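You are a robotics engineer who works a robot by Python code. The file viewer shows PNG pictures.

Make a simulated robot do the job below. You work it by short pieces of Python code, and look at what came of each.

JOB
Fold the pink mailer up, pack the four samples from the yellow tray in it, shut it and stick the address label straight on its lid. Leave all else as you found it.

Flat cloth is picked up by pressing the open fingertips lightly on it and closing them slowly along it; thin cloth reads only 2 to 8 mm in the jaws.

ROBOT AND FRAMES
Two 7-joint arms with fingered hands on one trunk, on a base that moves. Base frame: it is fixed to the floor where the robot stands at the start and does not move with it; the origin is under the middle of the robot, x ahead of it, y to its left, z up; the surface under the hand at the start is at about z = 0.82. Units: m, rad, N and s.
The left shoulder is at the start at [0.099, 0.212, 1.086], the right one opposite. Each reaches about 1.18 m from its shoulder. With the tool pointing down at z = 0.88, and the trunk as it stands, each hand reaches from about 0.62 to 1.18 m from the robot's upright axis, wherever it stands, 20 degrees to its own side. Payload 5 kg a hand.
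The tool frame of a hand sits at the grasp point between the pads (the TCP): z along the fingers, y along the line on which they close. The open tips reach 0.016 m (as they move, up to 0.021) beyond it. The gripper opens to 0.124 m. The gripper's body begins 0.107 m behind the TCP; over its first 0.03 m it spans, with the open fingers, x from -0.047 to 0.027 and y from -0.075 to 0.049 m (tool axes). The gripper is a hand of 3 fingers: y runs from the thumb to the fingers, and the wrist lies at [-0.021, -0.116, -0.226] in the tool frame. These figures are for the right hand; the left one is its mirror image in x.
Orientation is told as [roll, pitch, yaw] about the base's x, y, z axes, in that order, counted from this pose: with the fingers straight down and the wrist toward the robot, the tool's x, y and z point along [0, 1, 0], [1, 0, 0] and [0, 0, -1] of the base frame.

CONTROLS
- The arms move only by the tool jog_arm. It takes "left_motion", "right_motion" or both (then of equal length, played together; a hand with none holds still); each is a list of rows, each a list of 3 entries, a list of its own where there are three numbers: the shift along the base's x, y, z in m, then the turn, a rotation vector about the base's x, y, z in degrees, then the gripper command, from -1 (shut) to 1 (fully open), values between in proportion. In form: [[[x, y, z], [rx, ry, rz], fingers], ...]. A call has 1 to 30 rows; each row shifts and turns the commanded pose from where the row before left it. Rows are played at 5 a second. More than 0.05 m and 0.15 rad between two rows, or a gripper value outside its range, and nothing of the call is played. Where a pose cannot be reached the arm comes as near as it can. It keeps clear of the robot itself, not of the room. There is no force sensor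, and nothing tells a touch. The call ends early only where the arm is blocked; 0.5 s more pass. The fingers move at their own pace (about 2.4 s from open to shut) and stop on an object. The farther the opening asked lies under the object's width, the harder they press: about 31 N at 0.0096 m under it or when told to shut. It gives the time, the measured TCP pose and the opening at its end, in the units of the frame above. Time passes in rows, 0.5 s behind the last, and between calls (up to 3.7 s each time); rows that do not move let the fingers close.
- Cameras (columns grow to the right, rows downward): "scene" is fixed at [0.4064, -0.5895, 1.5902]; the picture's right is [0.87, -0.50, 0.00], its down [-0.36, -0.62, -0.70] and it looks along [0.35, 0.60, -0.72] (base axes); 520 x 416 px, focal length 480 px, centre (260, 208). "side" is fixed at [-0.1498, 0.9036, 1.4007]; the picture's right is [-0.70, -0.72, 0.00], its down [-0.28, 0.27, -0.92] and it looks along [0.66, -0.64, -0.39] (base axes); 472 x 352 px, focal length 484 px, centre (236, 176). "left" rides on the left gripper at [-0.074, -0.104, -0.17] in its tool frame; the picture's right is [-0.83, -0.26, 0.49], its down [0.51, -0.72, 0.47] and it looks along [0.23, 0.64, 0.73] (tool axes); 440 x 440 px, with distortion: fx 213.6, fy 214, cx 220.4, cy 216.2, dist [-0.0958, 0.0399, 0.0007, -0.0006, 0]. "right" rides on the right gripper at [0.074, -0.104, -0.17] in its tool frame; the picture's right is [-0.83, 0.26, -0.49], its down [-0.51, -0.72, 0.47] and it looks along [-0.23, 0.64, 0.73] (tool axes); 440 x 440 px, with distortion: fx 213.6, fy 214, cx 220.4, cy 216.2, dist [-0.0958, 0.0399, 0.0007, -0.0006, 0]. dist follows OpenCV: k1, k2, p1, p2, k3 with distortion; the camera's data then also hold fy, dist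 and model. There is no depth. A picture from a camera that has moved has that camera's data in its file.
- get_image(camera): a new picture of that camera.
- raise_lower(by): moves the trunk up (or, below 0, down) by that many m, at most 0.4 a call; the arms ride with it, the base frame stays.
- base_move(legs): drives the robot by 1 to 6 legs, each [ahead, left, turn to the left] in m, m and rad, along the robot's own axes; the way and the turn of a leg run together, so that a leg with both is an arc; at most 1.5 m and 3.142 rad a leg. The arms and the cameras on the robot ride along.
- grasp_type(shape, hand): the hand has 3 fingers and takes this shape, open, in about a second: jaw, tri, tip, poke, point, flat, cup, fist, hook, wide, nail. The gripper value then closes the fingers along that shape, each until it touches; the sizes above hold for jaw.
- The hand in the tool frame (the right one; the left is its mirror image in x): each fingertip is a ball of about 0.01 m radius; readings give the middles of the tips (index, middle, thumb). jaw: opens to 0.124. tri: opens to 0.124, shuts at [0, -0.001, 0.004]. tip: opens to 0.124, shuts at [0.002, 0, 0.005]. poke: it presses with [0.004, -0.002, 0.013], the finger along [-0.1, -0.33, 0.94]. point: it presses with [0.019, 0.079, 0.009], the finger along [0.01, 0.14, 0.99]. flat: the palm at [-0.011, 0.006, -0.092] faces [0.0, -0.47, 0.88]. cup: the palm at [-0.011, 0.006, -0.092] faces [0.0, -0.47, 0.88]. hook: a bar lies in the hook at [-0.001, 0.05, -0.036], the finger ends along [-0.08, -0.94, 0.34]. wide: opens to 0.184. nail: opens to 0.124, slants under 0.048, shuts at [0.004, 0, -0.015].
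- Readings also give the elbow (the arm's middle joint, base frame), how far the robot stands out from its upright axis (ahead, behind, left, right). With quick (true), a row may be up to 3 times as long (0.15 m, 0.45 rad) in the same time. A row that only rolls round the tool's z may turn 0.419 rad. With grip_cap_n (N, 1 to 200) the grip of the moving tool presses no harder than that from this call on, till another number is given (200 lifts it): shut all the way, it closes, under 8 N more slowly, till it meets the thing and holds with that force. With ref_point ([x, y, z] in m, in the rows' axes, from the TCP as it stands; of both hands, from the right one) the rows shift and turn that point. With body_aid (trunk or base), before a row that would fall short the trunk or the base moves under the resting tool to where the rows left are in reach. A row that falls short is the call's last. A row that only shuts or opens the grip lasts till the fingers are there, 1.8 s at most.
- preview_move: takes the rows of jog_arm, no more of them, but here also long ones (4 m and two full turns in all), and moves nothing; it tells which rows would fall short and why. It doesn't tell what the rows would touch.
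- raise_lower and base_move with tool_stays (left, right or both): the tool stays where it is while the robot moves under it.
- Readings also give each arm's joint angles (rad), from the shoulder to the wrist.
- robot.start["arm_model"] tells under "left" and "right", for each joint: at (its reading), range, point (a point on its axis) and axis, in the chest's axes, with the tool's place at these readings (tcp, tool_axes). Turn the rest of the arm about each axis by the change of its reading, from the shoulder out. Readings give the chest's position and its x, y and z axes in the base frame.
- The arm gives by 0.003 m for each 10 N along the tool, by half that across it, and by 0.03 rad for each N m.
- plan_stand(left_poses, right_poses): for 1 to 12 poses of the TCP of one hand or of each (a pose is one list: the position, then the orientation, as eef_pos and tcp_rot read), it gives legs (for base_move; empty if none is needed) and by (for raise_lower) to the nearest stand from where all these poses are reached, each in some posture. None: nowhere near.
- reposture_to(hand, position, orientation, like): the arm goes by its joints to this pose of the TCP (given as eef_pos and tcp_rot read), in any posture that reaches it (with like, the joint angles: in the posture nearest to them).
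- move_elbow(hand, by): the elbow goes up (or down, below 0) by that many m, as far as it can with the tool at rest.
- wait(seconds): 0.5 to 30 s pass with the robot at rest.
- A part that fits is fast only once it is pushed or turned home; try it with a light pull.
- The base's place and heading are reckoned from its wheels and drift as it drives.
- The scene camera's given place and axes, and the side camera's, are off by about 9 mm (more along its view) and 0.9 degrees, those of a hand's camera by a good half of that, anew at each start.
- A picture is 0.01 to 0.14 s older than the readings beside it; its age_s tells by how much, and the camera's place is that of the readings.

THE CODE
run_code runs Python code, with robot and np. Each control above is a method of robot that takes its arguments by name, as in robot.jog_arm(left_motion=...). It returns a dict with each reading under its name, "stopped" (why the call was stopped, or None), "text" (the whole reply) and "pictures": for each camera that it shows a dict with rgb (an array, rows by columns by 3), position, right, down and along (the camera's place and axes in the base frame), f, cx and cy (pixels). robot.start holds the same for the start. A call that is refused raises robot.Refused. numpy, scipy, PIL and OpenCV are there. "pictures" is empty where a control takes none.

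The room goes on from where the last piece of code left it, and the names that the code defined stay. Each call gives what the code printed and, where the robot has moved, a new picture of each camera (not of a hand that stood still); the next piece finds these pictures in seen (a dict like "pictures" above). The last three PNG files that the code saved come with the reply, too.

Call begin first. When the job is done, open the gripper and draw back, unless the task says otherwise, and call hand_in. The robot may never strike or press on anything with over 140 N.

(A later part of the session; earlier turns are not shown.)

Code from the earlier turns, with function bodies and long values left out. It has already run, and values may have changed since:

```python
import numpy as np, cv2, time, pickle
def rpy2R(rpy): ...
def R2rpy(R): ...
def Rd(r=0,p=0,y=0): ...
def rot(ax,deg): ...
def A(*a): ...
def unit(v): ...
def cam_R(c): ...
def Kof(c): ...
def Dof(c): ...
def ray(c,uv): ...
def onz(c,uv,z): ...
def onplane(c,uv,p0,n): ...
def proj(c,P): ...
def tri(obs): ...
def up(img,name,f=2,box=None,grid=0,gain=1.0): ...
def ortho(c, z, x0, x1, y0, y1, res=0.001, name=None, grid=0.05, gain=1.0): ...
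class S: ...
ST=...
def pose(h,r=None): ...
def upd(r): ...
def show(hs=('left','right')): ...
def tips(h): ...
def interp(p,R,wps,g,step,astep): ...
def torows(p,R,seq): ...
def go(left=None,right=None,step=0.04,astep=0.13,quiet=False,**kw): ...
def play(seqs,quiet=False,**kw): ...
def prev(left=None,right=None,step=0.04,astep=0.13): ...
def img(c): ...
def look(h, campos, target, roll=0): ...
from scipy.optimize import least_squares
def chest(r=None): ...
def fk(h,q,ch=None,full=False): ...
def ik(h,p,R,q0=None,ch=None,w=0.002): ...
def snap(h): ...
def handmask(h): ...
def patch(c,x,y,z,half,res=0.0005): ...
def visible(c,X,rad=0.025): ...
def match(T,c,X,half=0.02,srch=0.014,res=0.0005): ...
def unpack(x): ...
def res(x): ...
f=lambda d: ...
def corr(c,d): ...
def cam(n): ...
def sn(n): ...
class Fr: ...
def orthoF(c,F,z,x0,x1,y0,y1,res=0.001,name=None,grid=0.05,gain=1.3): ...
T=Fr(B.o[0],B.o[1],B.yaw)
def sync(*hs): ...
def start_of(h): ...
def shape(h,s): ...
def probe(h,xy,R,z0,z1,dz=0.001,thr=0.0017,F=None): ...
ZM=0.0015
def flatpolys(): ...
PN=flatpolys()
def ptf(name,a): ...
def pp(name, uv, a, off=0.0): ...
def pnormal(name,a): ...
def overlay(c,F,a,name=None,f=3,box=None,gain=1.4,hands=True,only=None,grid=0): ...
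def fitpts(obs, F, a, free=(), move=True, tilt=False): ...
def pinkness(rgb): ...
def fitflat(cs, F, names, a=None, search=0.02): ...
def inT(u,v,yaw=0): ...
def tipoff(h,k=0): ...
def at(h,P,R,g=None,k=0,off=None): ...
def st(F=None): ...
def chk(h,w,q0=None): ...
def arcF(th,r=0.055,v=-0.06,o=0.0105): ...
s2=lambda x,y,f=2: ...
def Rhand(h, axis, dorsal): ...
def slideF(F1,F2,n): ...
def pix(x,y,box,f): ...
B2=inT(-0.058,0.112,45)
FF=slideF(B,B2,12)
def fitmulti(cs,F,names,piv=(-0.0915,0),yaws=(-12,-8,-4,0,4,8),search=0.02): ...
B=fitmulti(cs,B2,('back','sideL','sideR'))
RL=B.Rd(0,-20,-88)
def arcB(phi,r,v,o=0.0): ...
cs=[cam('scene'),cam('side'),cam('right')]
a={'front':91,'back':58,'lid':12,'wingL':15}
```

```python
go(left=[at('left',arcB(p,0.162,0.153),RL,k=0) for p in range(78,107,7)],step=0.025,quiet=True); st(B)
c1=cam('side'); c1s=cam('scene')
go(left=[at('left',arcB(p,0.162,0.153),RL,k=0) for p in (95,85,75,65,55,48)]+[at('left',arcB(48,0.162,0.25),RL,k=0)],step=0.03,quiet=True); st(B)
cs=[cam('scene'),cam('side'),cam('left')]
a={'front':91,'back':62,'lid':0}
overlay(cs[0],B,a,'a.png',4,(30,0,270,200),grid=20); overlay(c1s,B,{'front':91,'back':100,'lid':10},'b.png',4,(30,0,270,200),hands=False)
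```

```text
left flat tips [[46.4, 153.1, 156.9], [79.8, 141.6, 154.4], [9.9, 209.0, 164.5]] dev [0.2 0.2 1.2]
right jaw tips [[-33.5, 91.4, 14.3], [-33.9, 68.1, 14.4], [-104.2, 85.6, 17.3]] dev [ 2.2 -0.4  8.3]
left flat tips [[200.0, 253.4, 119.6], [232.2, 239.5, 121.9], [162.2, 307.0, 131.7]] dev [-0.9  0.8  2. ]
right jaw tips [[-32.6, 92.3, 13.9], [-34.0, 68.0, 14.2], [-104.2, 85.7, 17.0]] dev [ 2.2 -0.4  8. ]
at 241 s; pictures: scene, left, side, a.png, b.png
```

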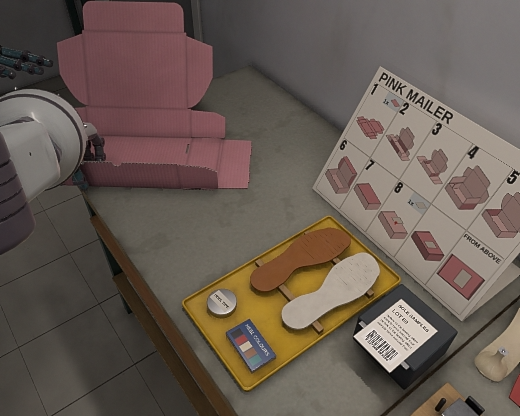

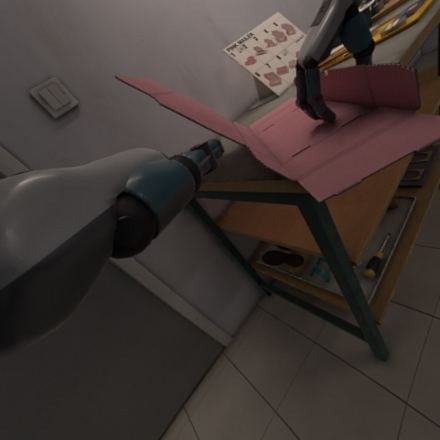

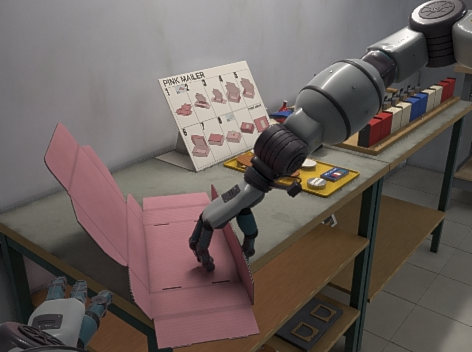

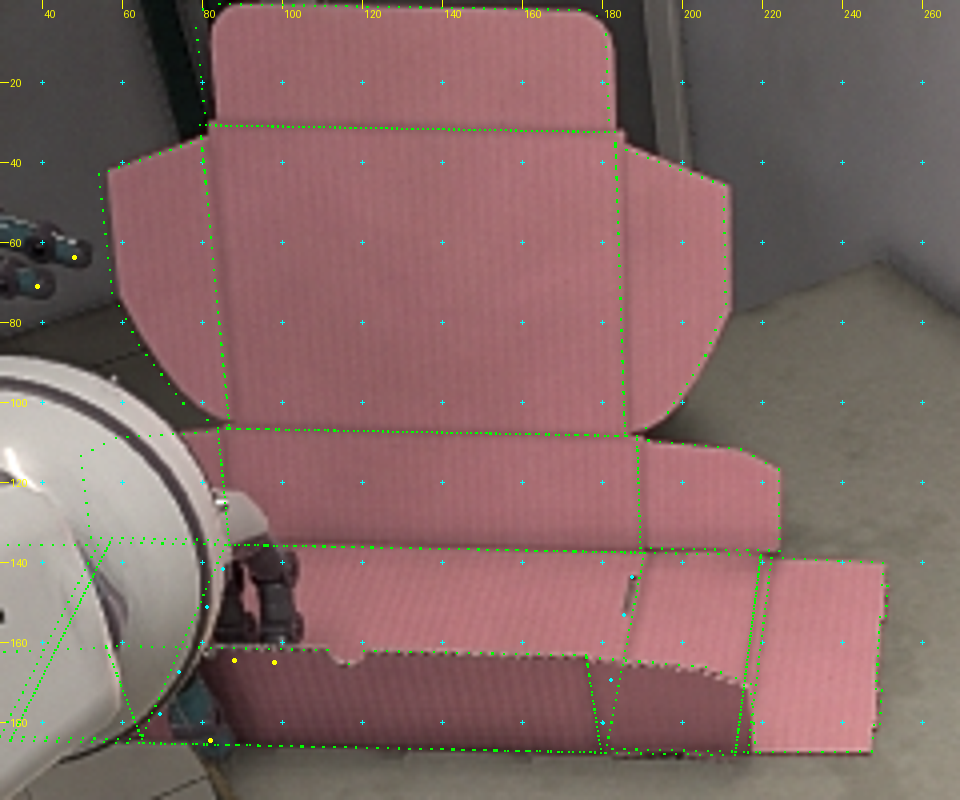

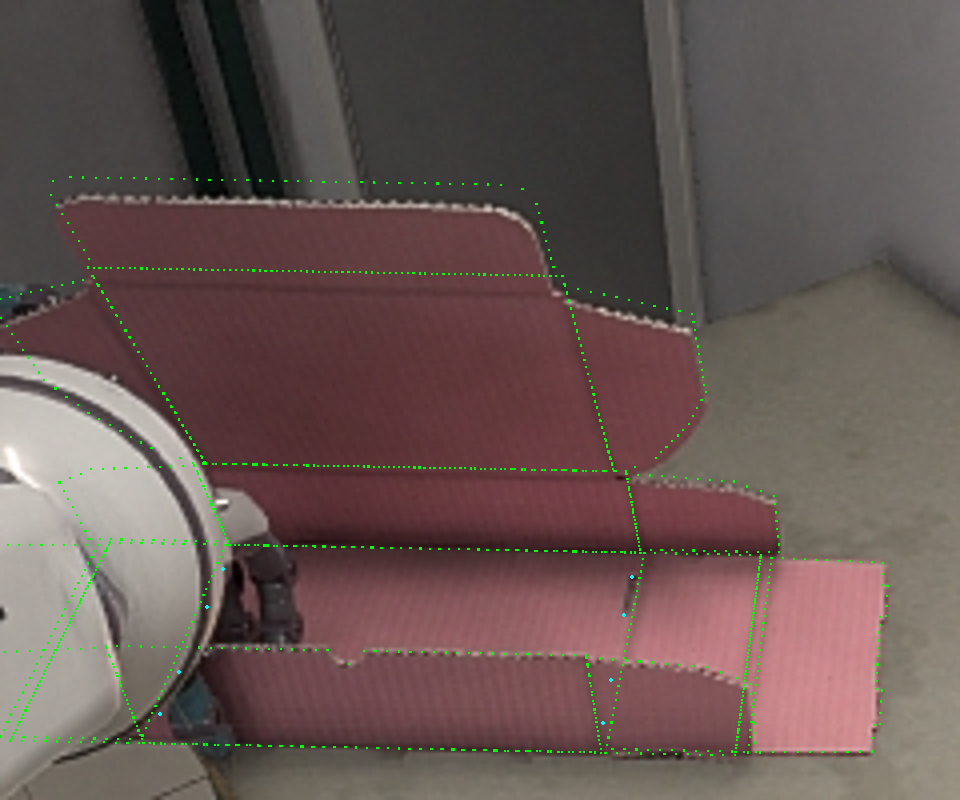

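```python
lib7=r'''
from scipy.ndimage import map_coordinates
def panelgeo(F,a):
    G={}
    for n in PN:
        R,t=ptf(n,a); G[n]=(F.R@R,F.w(t))
    return G
def inpoly(P,poly):
    x,y=P[:,0],P[:,1]; ins=np.zeros(len(P),bool); poly=np.array(poly,float)
    for i in range(len(poly)):
        (x1,y1),(x2,y2)=poly[i],poly[i-1]
        ins^=((y1>y)!=(y2>y))&(x<(x2-x1)*(y-y1)/(y2-y1+1e-12)+x1)
    return ins
def cast(G,o,D):
    # nearest panel hit for rays o+t*D: t, panel index
    tb=np.full(len(D),np.inf); ib=np.full(len(D),-1)
    for i,n in enumerate(PN):
        R,t=G[n]; ol=R.T@(o-t); Dl=D@R
        with np.errstate(all='ignore'): tt=(ZM-ol[2])/Dl[:,2]
        Pl=(ol[:2]+Dl[:,:2]*tt[:,None])*1e3
        ok=(tt>0)&(tt<tb)&inpoly(np.nan_to_num(Pl),PN[n][2]); tb[ok]=tt[ok]; ib[ok]=i
    return tb,ib
def samples(names):
    S=[]
    for n in names:
        pl=np.array(PN[n][2],float)
        for i in range(len(pl)):
            p,q=pl[i],pl[(i+1)%len(pl)]; L=np.linalg.norm(q-p)
            if L<12: continue
            k=max(1,int(L/8))
            for s in (np.arange(k)+.5)/k: S.append((n,p+(q-p)*s,(q-p)/L))
    return S
def fitedge(cs,F,a,free=(),move=True,names=None,ranges=(8,5,3,2),verbose=True):
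    # fits pose and fold angles to the pink outline (silhouette edges) and to shading edges between panels
    names=names or [n for n in PN if not n.startswith('strip')]; S=samples(names); a=dict(a); keys=list(PN)
    SN=np.array([s[0] for s in S]); SP=np.array([s[1] for s in S]); SD=np.array([s[2] for s in S])
    def pts(F,a,P=SP):
        out=np.zeros((len(P),3))
        for n in names: out[SN==n]=F.w(pp(n,P[SN==n],a))
        return out
    prep=[(cv2.GaussianBlur(pinkness(c['rgb']),(0,0),0.6),cv2.GaussianBlur(np.log(c['rgb'][...,0].astype(np.float32)+8),(0,0),0.6)) for c in cs]
    for rg in ranges:
        G=panelgeo(F,a); X=pts(F,a); X2=pts(F,a,SP+SD); M=[]
        for c,(pk,lu) in zip(cs,prep):
            o=np.array(c['position']); H,W=pk.shape
            uv=proj(c,X); tg=proj(c,X2)-uv; tg/=np.linalg.norm(tg,axis=1)[:,None]+1e-9; nr=np.c_[-tg[:,1],tg[:,0]]
            ok=~np.isnan(uv).any(1)&~np.isnan(nr).any(1); uv=np.nan_to_num(uv); nr=np.nan_to_num(nr)
            ok&=(uv[:,0]>4)&(uv[:,0]<W-5)&(uv[:,1]>4)&(uv[:,1]<H-5)
            dist=np.linalg.norm(X-o,axis=1); Dn=(X-o)/dist[:,None]; ok&=(Dn@np.array(c['along'])>0.5)
            tb,ib=cast(G,o,Dn); ok&=tb>dist-0.004
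            uvc=np.clip(uv,0,[W-1,H-1])
            _,ia=cast(G,o,ray(c,uvc+2.5*nr)); _,ib=cast(G,o,ray(c,uvc-2.5*nr))
            ts=np.arange(-rg-3,rg+3.01,0.5); Q=uv[:,None]+ts[None,:,None]*nr[:,None]
            Pk=map_coordinates(pk,[Q[...,1],Q[...,0]],order=1,mode='nearest'); Lu=map_coordinates(lu,[Q[...,1],Q[...,0]],order=1,mode='nearest')
            thr=c.get('pthr',0.30)
            for i in np.where(ok)[0]:
                if (ia[i]<0)!=(ib[i]<0):
                    sg=1 if ia[i]>=0 else -1; g=sg*(Pk[i,8:-4]-Pk[i,4:-8]); j=g.argmax()
                    inside=Pk[i,j+6+sg*5]; outside=Pk[i,j+6-sg*5]
                    if g[j]>0.09 and inside>thr and outside<inside-0.15 and 0<j<len(g)-1: M.append((c,i,uv[i]+ts[j+6]*nr[i],nr[i],1.0))
                elif ia[i]>=0 and ia[i]!=ib[i] and abs(G[keys[ia[i]]][0][:,2]@G[keys[ib[i]]][0][:,2])<0.9:
                    g=abs(Lu[i,9:-3]-Lu[i,3:-9]); j=g.argmax()
                    if g[j]>0.10 and min(Pk[i,j],Pk[i,j+12])>thr and 0<j<len(g)-1: M.append((c,i,uv[i]+ts[j+6]*nr[i],nr[i],0.6))
        grp=[(c,np.array([m[1] for m in M if m[0] is c],int),np.array([m[2] for m in M if m[0] is c]),np.array([m[3] for m in M if m[0] is c]),np.array([m[4] for m in M if m[0] is c])) for c in cs]
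        def mk(x):
            F2=Fr(F.o[0]+x[0]/1e3,F.o[1]+x[1]/1e3,F.yaw+x[2]/3,F.o[2]) if move else F
            a2=dict(a); a2.update({n:float(a.get(n,0)+x[3+i]) for i,n in enumerate(free)}); return F2,a2
        def f(x):
            Y=pts(*mk(x)); return np.concatenate([np.nan_to_num(((proj(c,Y[I])-U)*N).sum(1))*w for c,I,U,N,w in grp if len(I)]+[x*0.05])
        s=least_squares(f,np.zeros(3+len(free)),loss='cauchy',f_scale=max(0.7,rg/4),max_nfev=15); F,a=mk(s.x)
    if verbose: print('T',(T.l(F.o)*1000).round(1)[:2],round(F.yaw-T.yaw,2),{n:(round(a[n],1),sum(SN[m[1]]==n for m in M)) for n in free},'n',len(M),'med',np.median(abs(s.fun[:len(M)])).round(2))
    return F,a
'''
open('lib7.py','w').write(lib7.replace("sum(SN[m[1]]==n for m in M)","int(sum(SN[m[1]]==n for m in M))")); exec(open('lib7.py').read())
for c,uv in ((cs[0],(130,70)),(cs[0],(140,175)),(cs[0],(280,150)),(cs[1],(95,200)),(cs[1],(170,240)),(cs[1],(300,300)),(cs[2],(340,150)),(cs[2],(380,85))): print(c['name'],pinkness(c['rgb'])[uv[1],uv[0]].round(2),end='; ')
t0=time.time()
B,a=fitedge(cs,B,{'front':91,'back':60,'lid':-1},['front','back','lid','wingL']); print(time.time()-t0)
overlay(cs[1],B,a,'a.png',3.5); overlay(cs[2],B,a,'b.png',3)
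```

```text
scene 0.39; scene 0.39; scene 0.04; side 0.34; side 0.35; side 0.33; left 0.39; left 0.58; T [-68.4 116.2] 51.12 {'front': (93.8, 112), 'back': (61.1, 81), 'lid': (-0.4, 28), 'wingL': (3.2, 46)} n 841 med 0.51
1.7372496128082275
at 241 s; pictures: a.png, b.png
```

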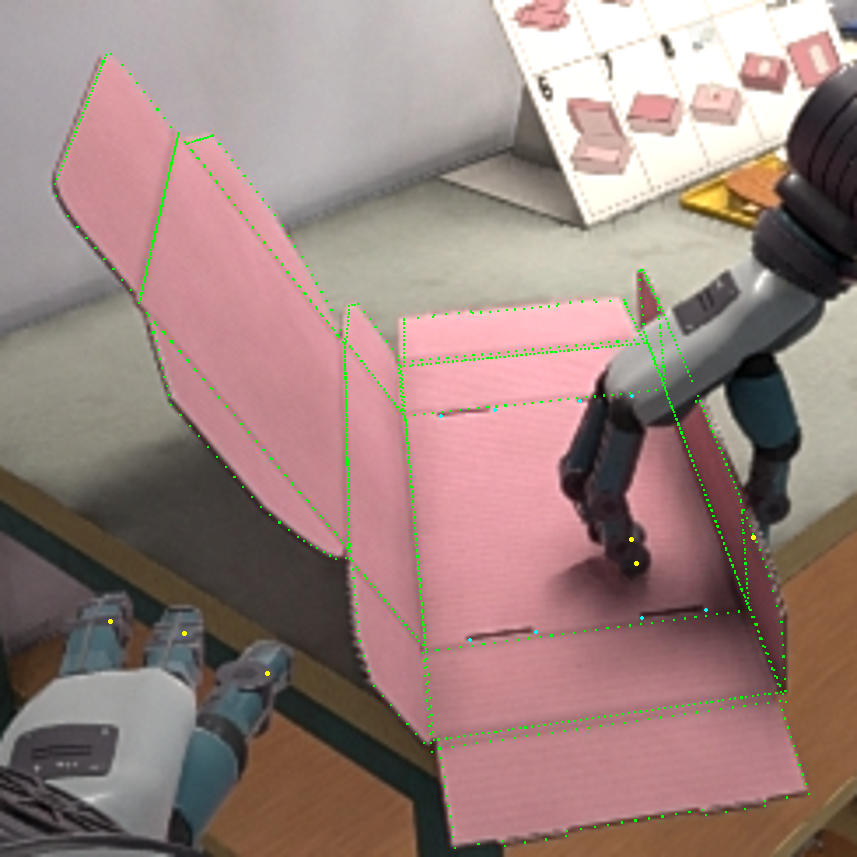

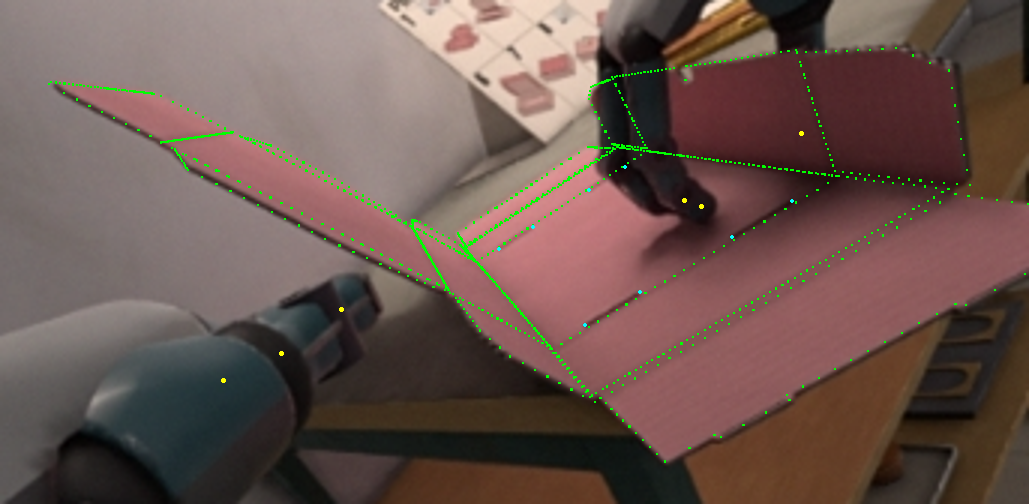

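```python
def backpose(th,o=0.011,r=0.084,v=0.113):
    t=np.radians(th); rad=A(np.cos(t),0,np.sin(t)); nin=A(-np.sin(t),0,np.cos(t))
    ax=A(0,-1,0)+0.38*nin-0.2*rad
    return at('left',B.w(A(0.0915,v,0.0015)+r*rad-o*nin),B.R@Rhand('left',ax,-nin),k=0)
w=backpose(61,0.04,0.084,0.26); q=chk('left',w)
for th in (61,100,135):
    p,R,_=backpose(th); q=chk('left',(p,R),q); P_=B.l(p+np.array(ST.r['left_fingertips'])@R.T)-A(0.0915,0,0); t=np.radians(th)
    print((np.c_[P_@A(np.cos(t),0,np.sin(t)),P_[:,1],P_@A(np.sin(t),0,-np.cos(t))]*1000).round())
go(left=[at('left',B.w(0.2,0.30,0.10),RL,k=0),w],quiet=True); show(['left'])
go(left=[backpose(61,0.03)],step=0.02,quiet=True); st(B)
```

```text
left e 0.0000 [ 0.64  1.02 -0.38  1.39  2.83 -1.25  0.21] elbow [-0.75  0.65  0.16] wrist [-0.33  0.67  0.03]
left e 0.0000 [ 0.9   0.84 -0.52  1.34  2.69 -1.11  0.33] elbow [-0.67  0.6   0.12] wrist [-0.23  0.56  0.04]
[[ 85. 113.  10.]
 [ 51. 105.  13.]
 [131. 160.  21.]]
left e 0.0000 [ 0.88  0.99 -0.57  1.64  2.3  -0.85  0.11] elbow [-0.69  0.64  0.16] wrist [-0.27  0.51  0.12]
[[ 85. 113.  11.]
 [ 51. 105.  14.]
 [132. 160.  22.]]
left e 0.0000 [ 0.88  1.08 -0.67  1.88  1.71 -0.58  0.17] elbow [-0.71  0.66  0.2 ] wrist [-0.32  0.44  0.15]
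[[ 85. 113.  12.]
 [ 51. 105.  15.]
 [131. 160.  23.]]
left [0.3318 0.62   0.9134] [-114.2   20.1  -17.9] w 0.0001 flat q [ 0.66  1.05 -0.43  1.38  2.87 -1.25  0.19] elb [-0.16  0.79  0.99]
t 245.0 stopped None chest [-0.1901, 0.1694, 1.2426] base [-0.2406, 0.1599, 0.112]
left flat tips [[158.6, 112.3, 61.1], [144.5, 104.0, 30.0], [190.1, 159.4, 96.4]] dev [-0.1 -0.8  0.8]
right jaw tips [[-33.6, 92.0, 11.8], [-33.3, 67.8, 12.3], [-103.7, 84.3, 15.1]] dev [ 3.3 -1.2  6.1]
at 247 s; pictures: scene, left, side
```

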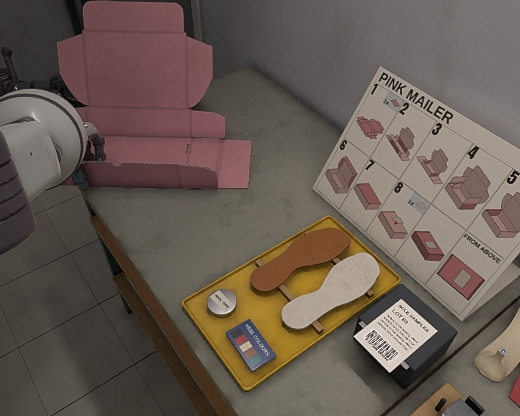

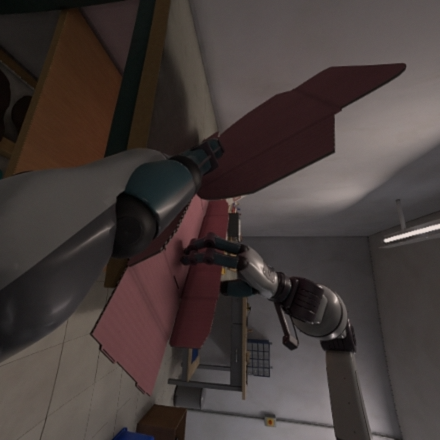

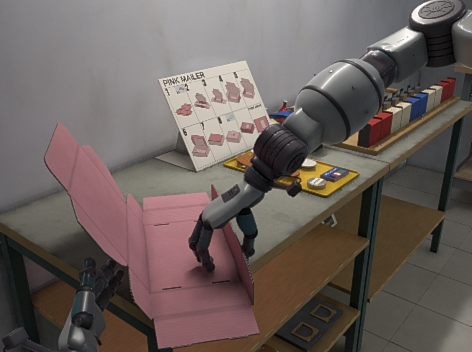

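```python
go(left=[backpose(61)]+[backpose(t) for t in range(67,123,5)],step=0.02,quiet=True); st(B)
cs=[cam('scene'),cam('side'),cam('left')]
B1,a1=fitedge(cs,B,{'front':93,'back':118,'lid':3},['front','back','lid'],ranges=(12,8,5,3,2))
overlay(cs[1],B1,a1,'a.png',3.5); overlay(cs[2],B1,a1,'b.png',2.5)
```

```text
left flat tips [[63.8, 113.7, 83.3], [78.6, 105.5, 54.2], [44.5, 161.3, 125.7]] dev [1.7 0.7 2.2]
right jaw tips [[-33.1, 91.4, 11.7], [-33.1, 67.9, 12.2], [-103.6, 84.4, 15.0]] dev [ 3.5 -1.1  6. ]
T [-68.5 118.3] 51.54 {'front': (91.7, 122), 'back': (116.4, 20), 'lid': (0.4, 26)} n 715 med 0.54
at 250 s; pictures: scene, left, side, a.png, b.png
```

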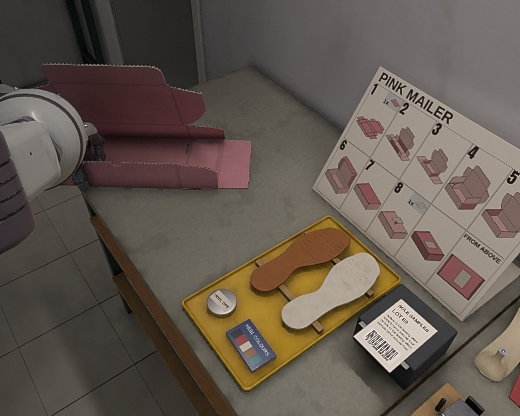

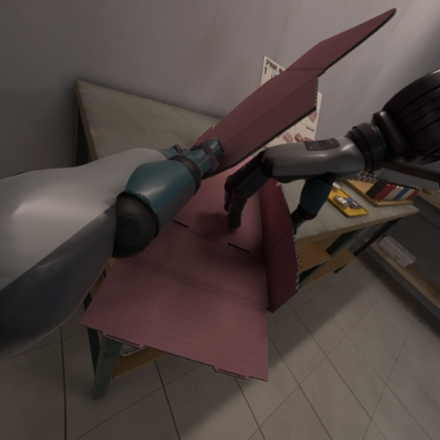

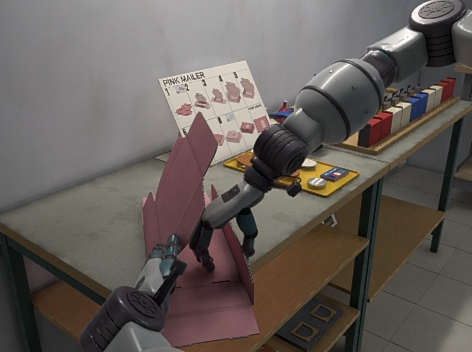

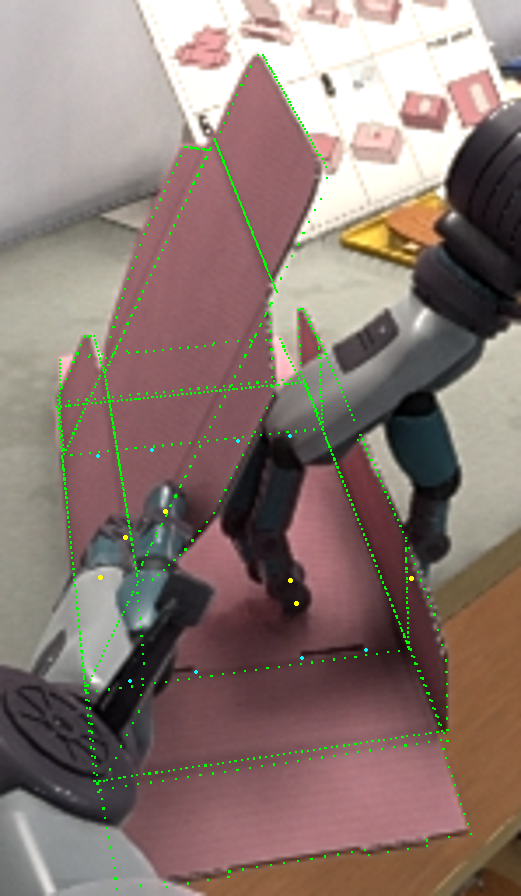

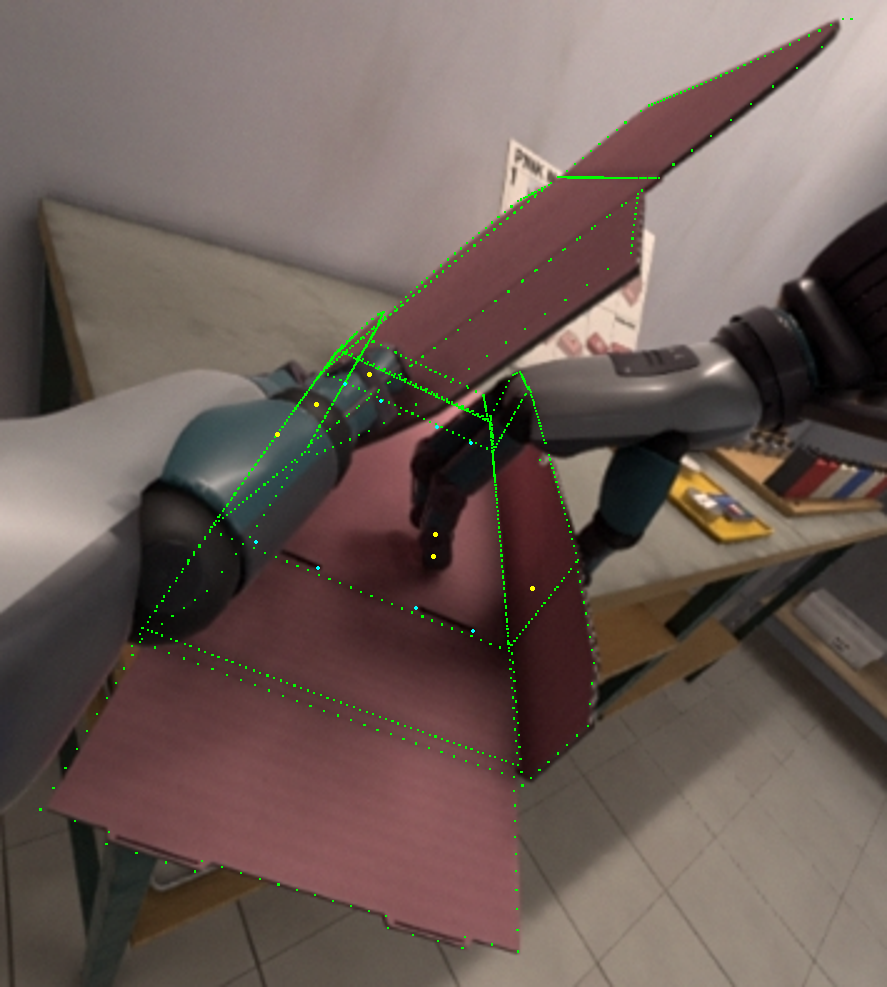

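```python
def backpose(th,o=0.011,r=0.084,v=0.113,tau=0.5):
    t=np.radians(th); rad=A(np.cos(t),0,np.sin(t)); nin=A(-np.sin(t),0,np.cos(t))
    ax=A(0,-1,0)+tau*nin-0.2*rad
    return at('left',B.w(A(0.0915,v,0.0015)+r*rad-o*nin),B.R@Rhand('left',ax,-nin),k=0)
go(left=[backpose(t,r=0.08) for t in (122,126,130,134)],step=0.02,quiet=True); st(B)
cs=[cam('scene'),cam('side'),cam('left')]
B1,a1=fitedge(cs,B1,{'front':92,'back':128,'lid':0,'wingL':6},['back','lid','wingL'],ranges=(12,8,5,3,2))
overlay(cs[1],B1,a1,'a.png',3.5); overlay(cs[2],B1,a1,'b.png',2.5)
```

```text
left flat tips [[45.8, 114.0, 71.1], [67.6, 106.1, 46.0], [21.8, 161.1, 111.7]] dev [1.4 0.1 2.8]
right jaw tips [[-33.4, 90.6, 12.4], [-33.4, 68.0, 12.1], [-103.9, 84.4, 14.9]] dev [ 3.2 -1.1  5.9]
T [-67.7 118.1] 51.55 {'back': (130.3, 60), 'lid': (1.2, 9), 'wingL': (4.8, 28)} n 769 med 0.48
at 251 s; pictures: scene, left, side, a.png, b.png
```

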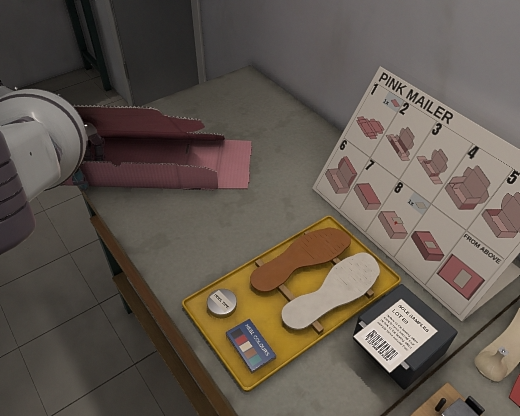

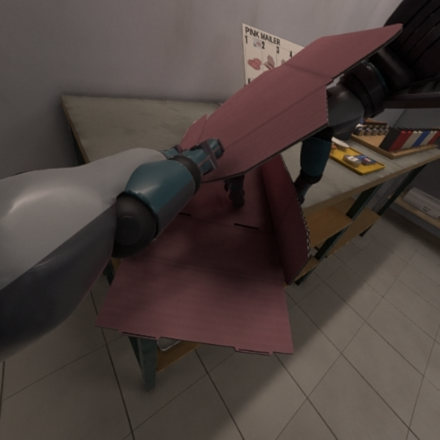

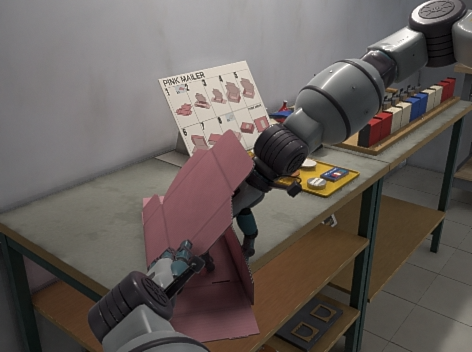

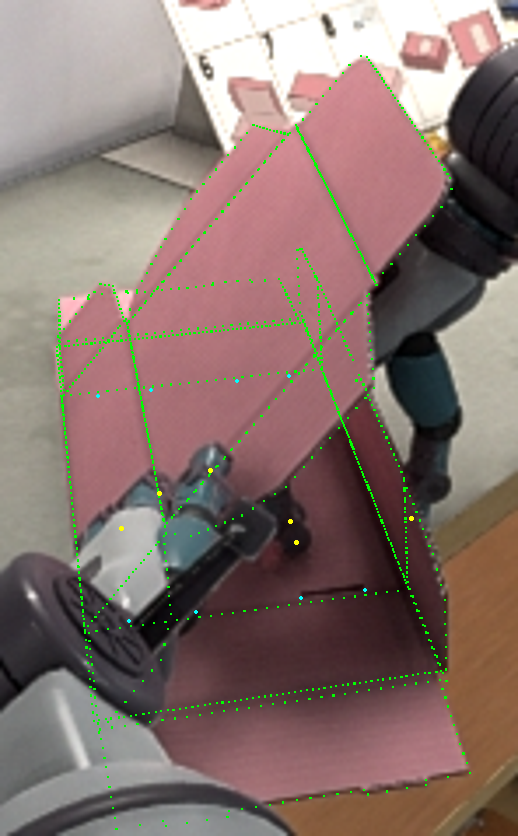

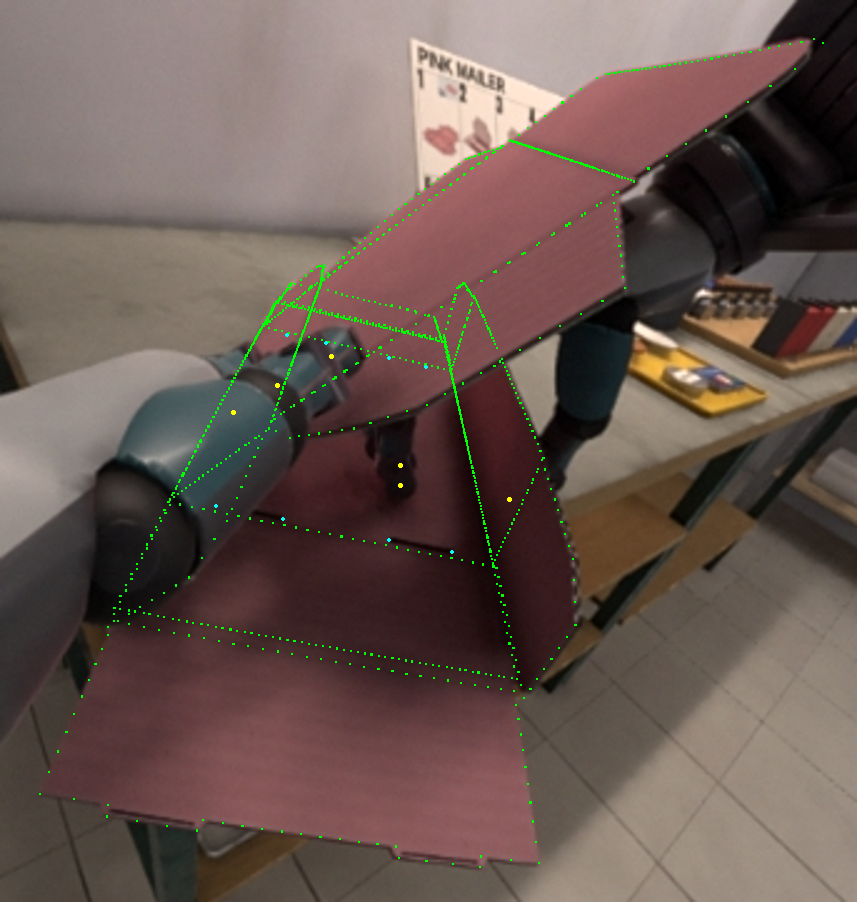

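```python
go(left=[backpose(136,r=0.08),backpose(136,r=0.08)],step=0.02,quiet=True)
go(left=[backpose(t,r=0.08) for t in range(130,74,-6)]+[backpose(78,o=0.02,v=0.26)],step=0.025,quiet=True)
cs=[cam('scene'),cam('side'),cam('left')]
B,a=fitedge(cs,B1,{'front':92,'back':88,'lid':0,'wingL':2},['front','back','lid','wingL'],ranges=(12,8,5,3,2))
overlay(cs[1],B,a,'a.png',3.5)
```

```text
T [-67.4 118.4] 50.96 {'front': (91.7, 129), 'back': (89.4, 89), 'lid': (4.2, 73), 'wingL': (7.6, 71)} n 956 med 0.49
at 256 s; pictures: scene, left, side, a.png
```

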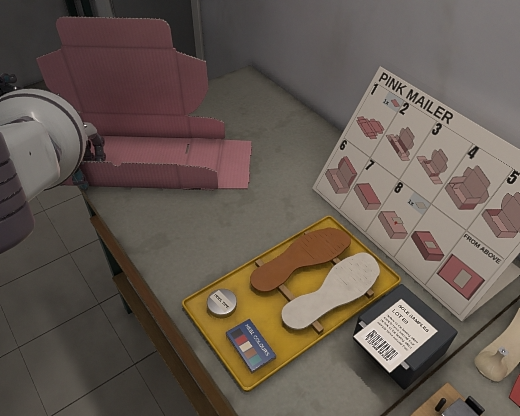

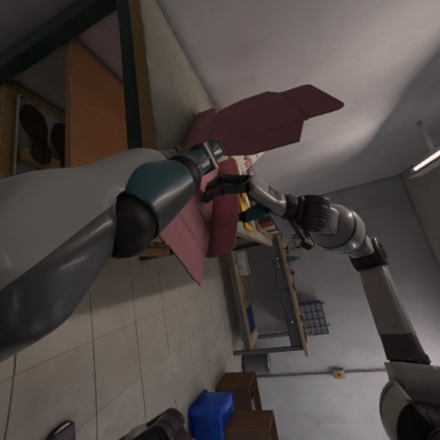

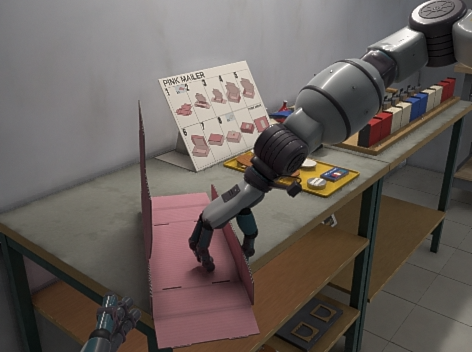

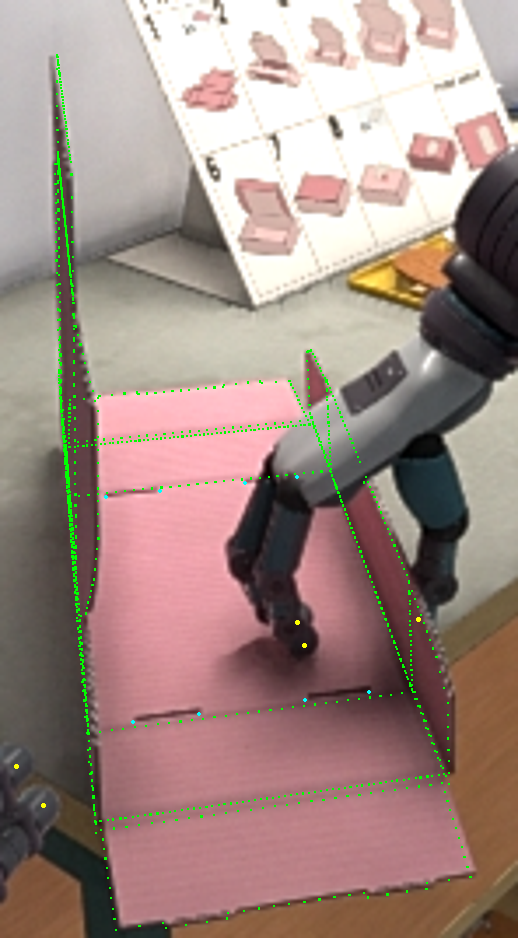

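```python
def wingpush(du,r=0.15,v=0.168):
    z=np.sqrt(r*r-max(du,0)**2*0.8); t=np.radians(90-np.degrees(np.arcsin(max(du,0)/r))*1.2)
    rad=A(np.cos(t),0,np.sin(t)); nin=A(-np.sin(t),0,np.cos(t))
    ax=A(0,-1,0)-(0.45+du*2)*nin-0.2*rad
    return at('left',B.w(0.0915+du-0.011,v-du*0.03,z),B.R@Rhand('left',ax,-nin),k=1)
q=None
for du in (-0.04,0.05,0.1): q=chk('left',wingpush(du),q)
go(left=[wingpush(-0.04,v=0.27),wingpush(-0.04)],quiet=True); st(B)
go(left=[wingpush(d) for d in np.arange(-0.02,0.081,0.02)],step=0.025,quiet=True); st(B)
cs=[cam('scene'),cam('side'),cam('left')]
B1,a1=fitedge(cs,B,{'front':92,'back':66,'lid':-9,'wingL':-4},['back','lid','wingL'],ranges=(14,12,8,5,3,2))
overlay(cs[1],B1,a1,'a.png',3)
go(left=[wingpush(d) for d in np.arange(0.06,-0.041,-0.02)],step=0.025,quiet=True)
cs=[cam('scene'),cam('side'),cam('left')]
B,a=fitedge(cs,B1,{'front':92,'back':86,'lid':2,'wingL':6},['front','back','lid','wingL'],ranges=(12,8,5,3,2))
overlay(cs[1],B,a,'b.png',3)
```

```text
left e 0.0001 [ 0.4   0.11  0.2   2.35  0.85 -1.07  1.03] elbow [-0.83  0.31 -0.06] wrist [-0.48  0.34  0.2 ]
left e 0.0000 [ 0.64  0.1   0.3   2.22  0.79 -1.3   1.44] elbow [-0.72  0.31 -0.05] wrist [-0.41  0.39  0.25]
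left e 0.0000 [ 0.85  0.14  0.38  2.02  0.86 -1.54  1.8 ] elbow [-0.63  0.33 -0.02] wrist [-0.34  0.46  0.29]
left flat tips [[31.3, 176.9, 185.0], [39.3, 170.6, 153.2], [0.6, 216.5, 229.2]] dev [-1.3  1.   2.9]
right jaw tips [[-36.3, 90.5, 12.3], [-35.7, 67.4, 12.2], [-106.2, 83.8, 15.1]] dev [ 3.3 -0.9  6.1]
left flat tips [[172.7, 171.7, 163.5], [160.3, 169.0, 132.3], [169.5, 205.0, 221.3]] dev [0.9 1.9 1.3]
right jaw tips [[-36.6, 91.1, 11.8], [-35.6, 67.1, 11.8], [-106.2, 83.5, 14.7]] dev [ 3.4 -1.2  5.7]
T [-67.4 117.1] 51.11 {'back': (59.3, 36), 'lid': (-3.6, 2), 'wingL': (0.6, 25)} n 547 med 0.47
T [-68.2 117.1] 50.99 {'front': (92.2, 60), 'back': (67.7, 38), 'lid': (-2.2, 4), 'wingL': (11.8, 31)} n 447 med 0.34
at 264 s; pictures: scene, left, side, a.png, b.png
```

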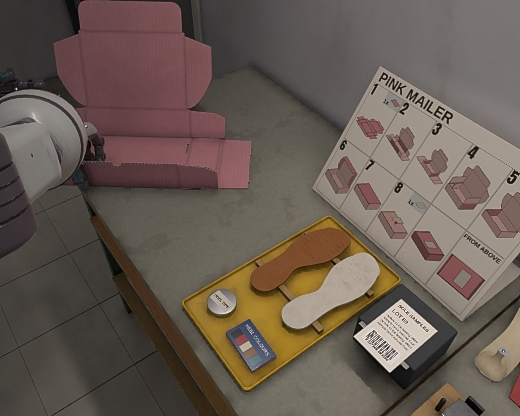

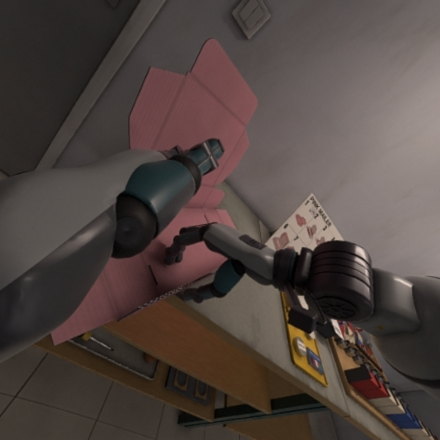

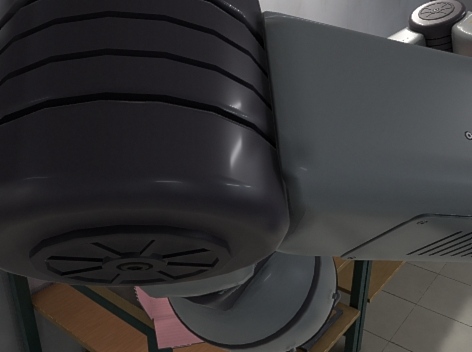

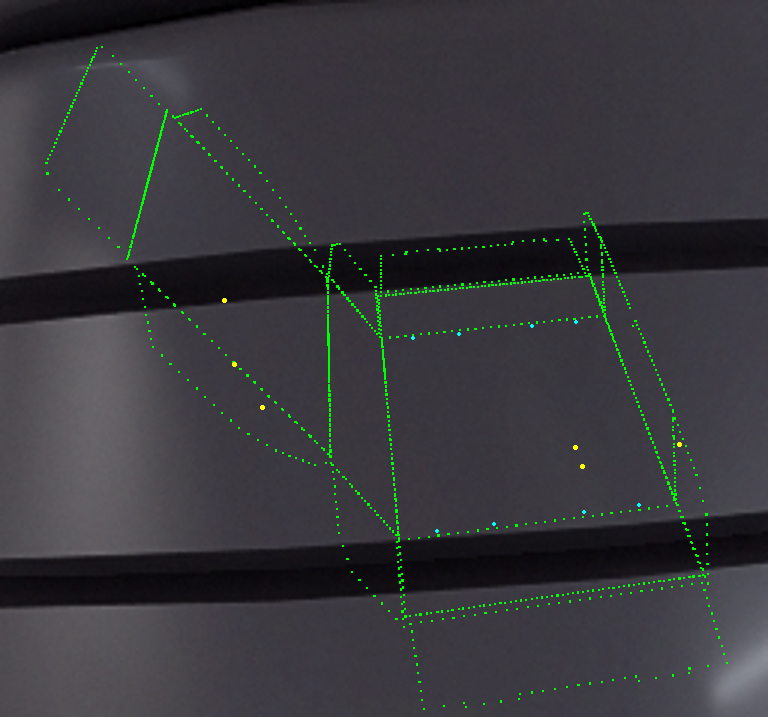

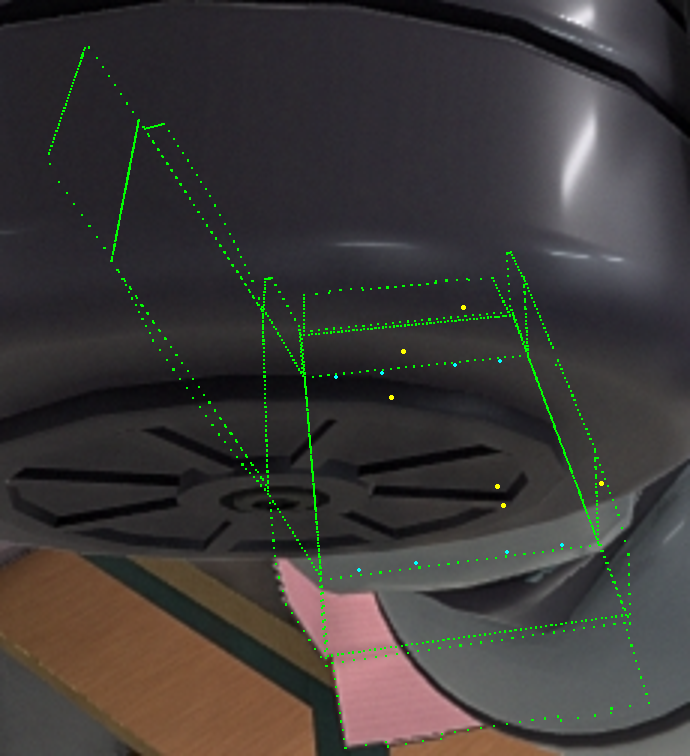

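```python
show()
go(left=[wingpush(-0.04,v=0.29)],quiet=True); 
def backpose(th,o=0.011,r=0.058,v=0.105,tau=0.62):
    t=np.radians(th); rad=A(np.cos(t),0,np.sin(t)); nin=A(-np.sin(t),0,np.cos(t))
    ax=A(0,-1,0)+tau*nin-0.2*rad
    Rr=B.R@rot(unit(ax),-10)@Rhand('left',ax,-nin)
    return at('left',B.w(A(0.0915,v,0.0015)+r*rad-o*nin),Rr,k=1)
q=[0.9,0.84,-0.52,1.34,2.69,-1.11,0.33]
for th in (67,100,133):
    p,R,_=backpose(th); q=chk('left',(p,R),q); P_=B.l(p+np.array(ST.r['left_fingertips'])@R.T)-A(0.0915,0,0); t=np.radians(th)
    print((np.c_[P_@A(np.cos(t),0,np.sin(t)),P_[:,1],P_@A(np.sin(t),0,-np.cos(t))]*1000).round())
prev(left=[backpose(75,0.04,0.07,0.27)])
```

```text
left [0.3561 0.376  0.9951] [-80.1   5.2  30.4] w 0.1191 flat q [-0.55  2.16  0.31  2.37  2.34  0.92  0.78] elb [0.02 0.8  1.34]
right [0.4694 0.3225 0.8385] [-0.5  0.7 56.7] w 0.0498 jaw q [ 2.19  0.44 -2.08  1.75 -1.98  0.56 -2.43] elb [ 0.32 -0.17  1.27]
t 264.3 stopped None chest [-0.1873, 0.1685, 1.235] base [-0.2406, 0.1599, 0.112]
left e 0.0000 [ 1.04  0.8  -0.58  1.17  2.7  -1.36  0.42] elbow [-0.62  0.58  0.12] wrist [-0.19  0.58  0.04]
[[ 92. 109.  18.]
 [ 59. 105.  10.]
 [138. 151.  42.]]
left e 0.0000 [ 1.02  0.95 -0.6   1.5   2.37 -1.13  0.26] elbow [-0.65  0.63  0.16] wrist [-0.22  0.54  0.14]
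[[ 92. 109.  19.]
 [ 59. 105.  11.]
 [138. 151.  43.]]
left e 0.0000 [ 1.02  1.07 -0.68  1.81  1.88 -0.85  0.29] elbow [-0.68  0.66  0.2 ] wrist [-0.28  0.46  0.19]
[[ 92. 109.  20.]
 [ 59. 105.  12.]
 [138. 151.  43.]]
every row is in reach
left fingertips at the last pose, as now bent (base frame): [[0.432, 0.622, 0.911], [0.427, 0.606, 0.881], [0.416, 0.674, 0.95]]
at 266 s; pictures: scene, left, side
```

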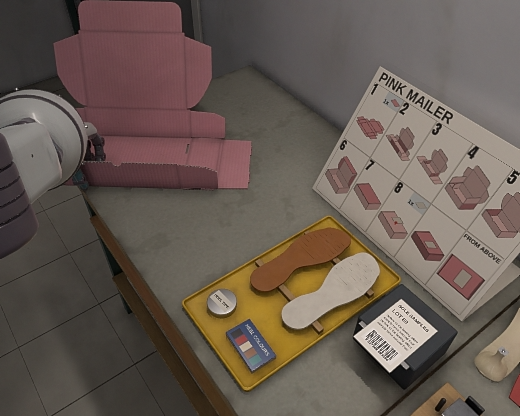

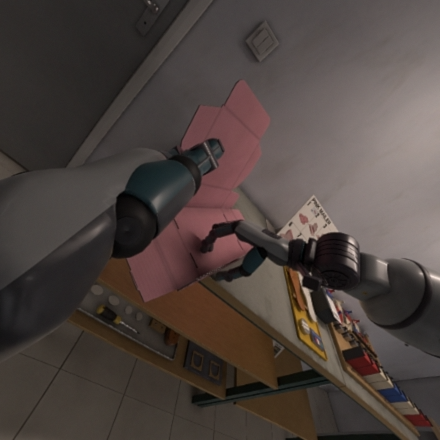

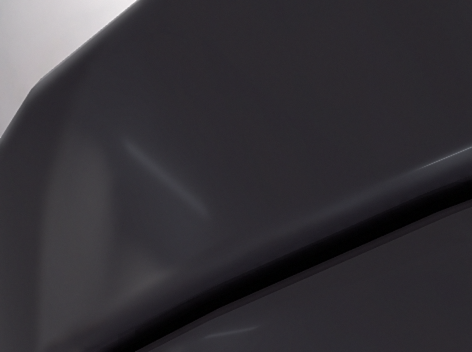

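```python
r=upd(robot.move_elbow(hand='left',by=-0.15)); show(['left']); print(r['text'][-300:])
go(left=[backpose(75,0.04,0.07,0.27)],quiet=True); show(['left'])
```

```text
left [0.2511 0.4404 0.996 ] [-80.2   5.4  30.3] w 0.1191 flat q [ 1.49  1.66 -1.6   2.52  2.28  0.47  0.46] elb [-0.25  0.86  1.21]
t 272.4 stopped None chest [-0.1842, 0.1696, 1.216] base [-0.2406, 0.1598, 0.112]
t_elbow: [0.3136, -0.1632, 1.2633]
trunk travel left (down, up): [-0.404, 0.159]
robot x, y, heading: [-0.2406, 0.1598, 0.112]
stands out: [0.799, 0.272, 0.772, 0.477]
chest position: [-0.1842, 0.1696, 1.216]
chest axes: [[0.8647, 0.0953, -0.4932], [-0.1094, 0.994, 0.0002], [0.4903, 0.0538, 0.8699]]
left [0.3158 0.6419 0.9477] [-110.8   20.3  -26.5] w 0.1191 flat q [ 1.75  1.28 -1.84  1.37  0.21  1.4   3.02] elb [-0.08  0.85  1.14]
t 275.4 stopped None chest [-0.1837, 0.1694, 1.2186] base [-0.2405, 0.1599, 0.112]
at 275 s; pictures: scene, left, side
```

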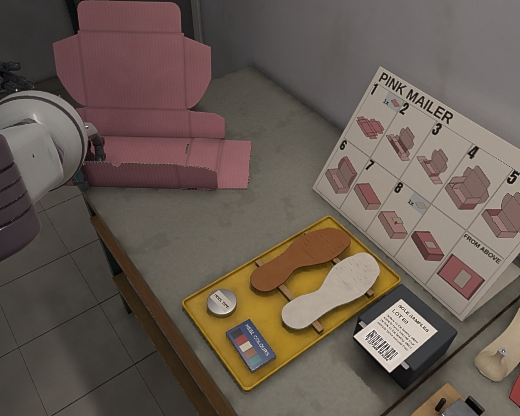

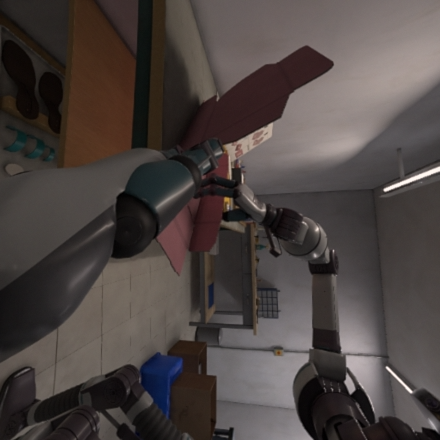

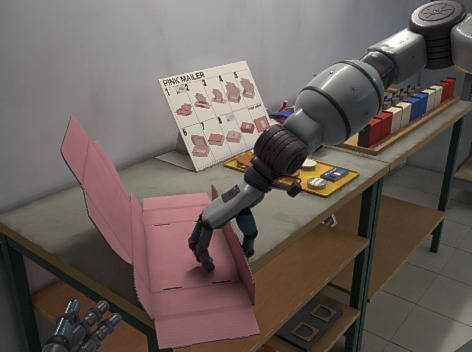

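```python
p,R=pose('left')
go(left=[(T.w(-0.40,0.60,0.18),T.Rd(-70,10,-10))],quiet=True); show(['left'])
p,R=pose('left'); q,e=ik('left',p,R,[1.04,0.9,-0.58,1.6,2.2,-1.0,0.4]); print(q,e)
qa=np.array(ST.r['left_joint angles'])
for s in np.linspace(0,1,9): print(T.l(fk('left',qa+(q-qa)*s)[0]).round(2),end=' ')
```

```text
left [0.1888 0.7766 1.0026] [-69.6  10.1  -3.3] w 0.1191 flat q [ 1.86  1.76 -1.66  1.59 -0.26  1.19  2.87] elb [-0.29  0.85  1.22]
t 277.0 stopped None chest [-0.1851, 0.1686, 1.2172] base [-0.2407, 0.1598, 0.112]
[ 0.3034  0.9514  0.6747  1.5915  2.1073 -1.6289  0.2856] 2.7096752421853534e-05
[-0.4   0.6   0.18] [-0.26  0.58  0.27] [-0.15  0.58  0.33] [-0.07  0.61  0.35] [-0.04  0.64  0.31] [-0.07  0.64  0.24] [-0.14  0.61  0.18] [-0.25  0.59  0.16] [-0.4   0.6   0.18]
at 277 s; pictures: scene, left, side
```

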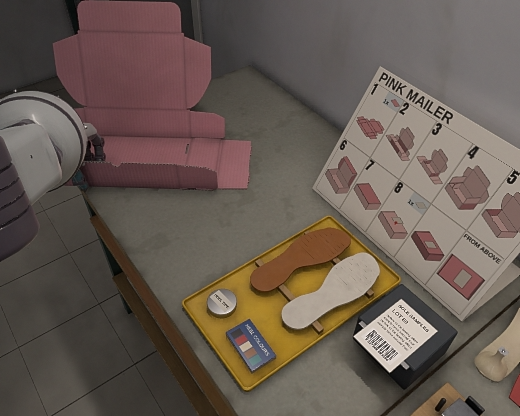

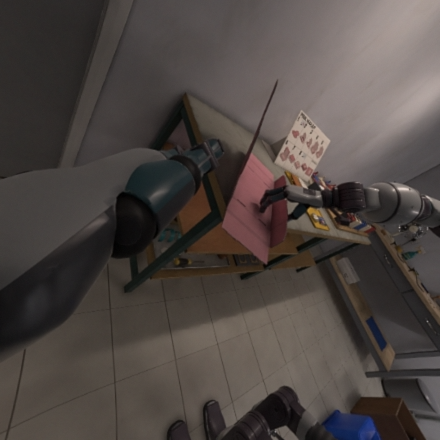

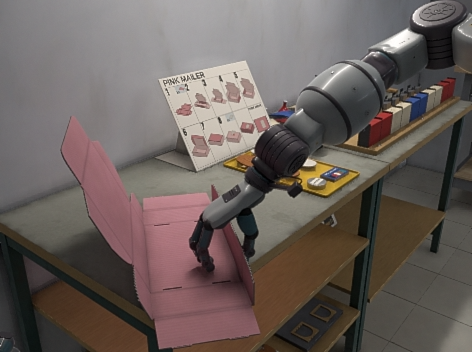

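```python
pt,Rt=T.w(-0.20,0.62,0.22),T.Rd(-70,10,-30)
q,e=ik('left',pt,Rt,[1.1,1.0,-0.6,1.4,2.2,-1.0,0.2]); print(q,e)
try:
    r=upd(robot.reposture_to(hand='left',position=list(map(float,pt)),orientation=list(map(float,R2rpy(Rt))),like=list(map(float,q)))); sync('left'); show()
except robot.Refused as ex: print('refused',ex)
```

```text
[ 1.5909  0.982  -0.6309  0.66    2.1924 -1.9416 -0.1269] 6.909375764326597e-05
left [0.3871 0.8199 1.0407] [-70.   10.1 -23.1] w 0.1191 flat q [ 1.6   1.   -0.69  0.66  2.24 -1.92 -0.14] elb [0.03 0.8  1.1 ]
right [0.4698 0.3221 0.8405] [-0.3  0.3 56.6] w 0.051 jaw q [ 2.24  0.44 -2.09  1.76 -1.97  0.55 -2.42] elb [ 0.32 -0.16  1.27]
t 282.8 stopped None chest [-0.1864, 0.1695, 1.2218] base [-0.2406, 0.1599, 0.112]
at 283 s; pictures: scene, left, side
```

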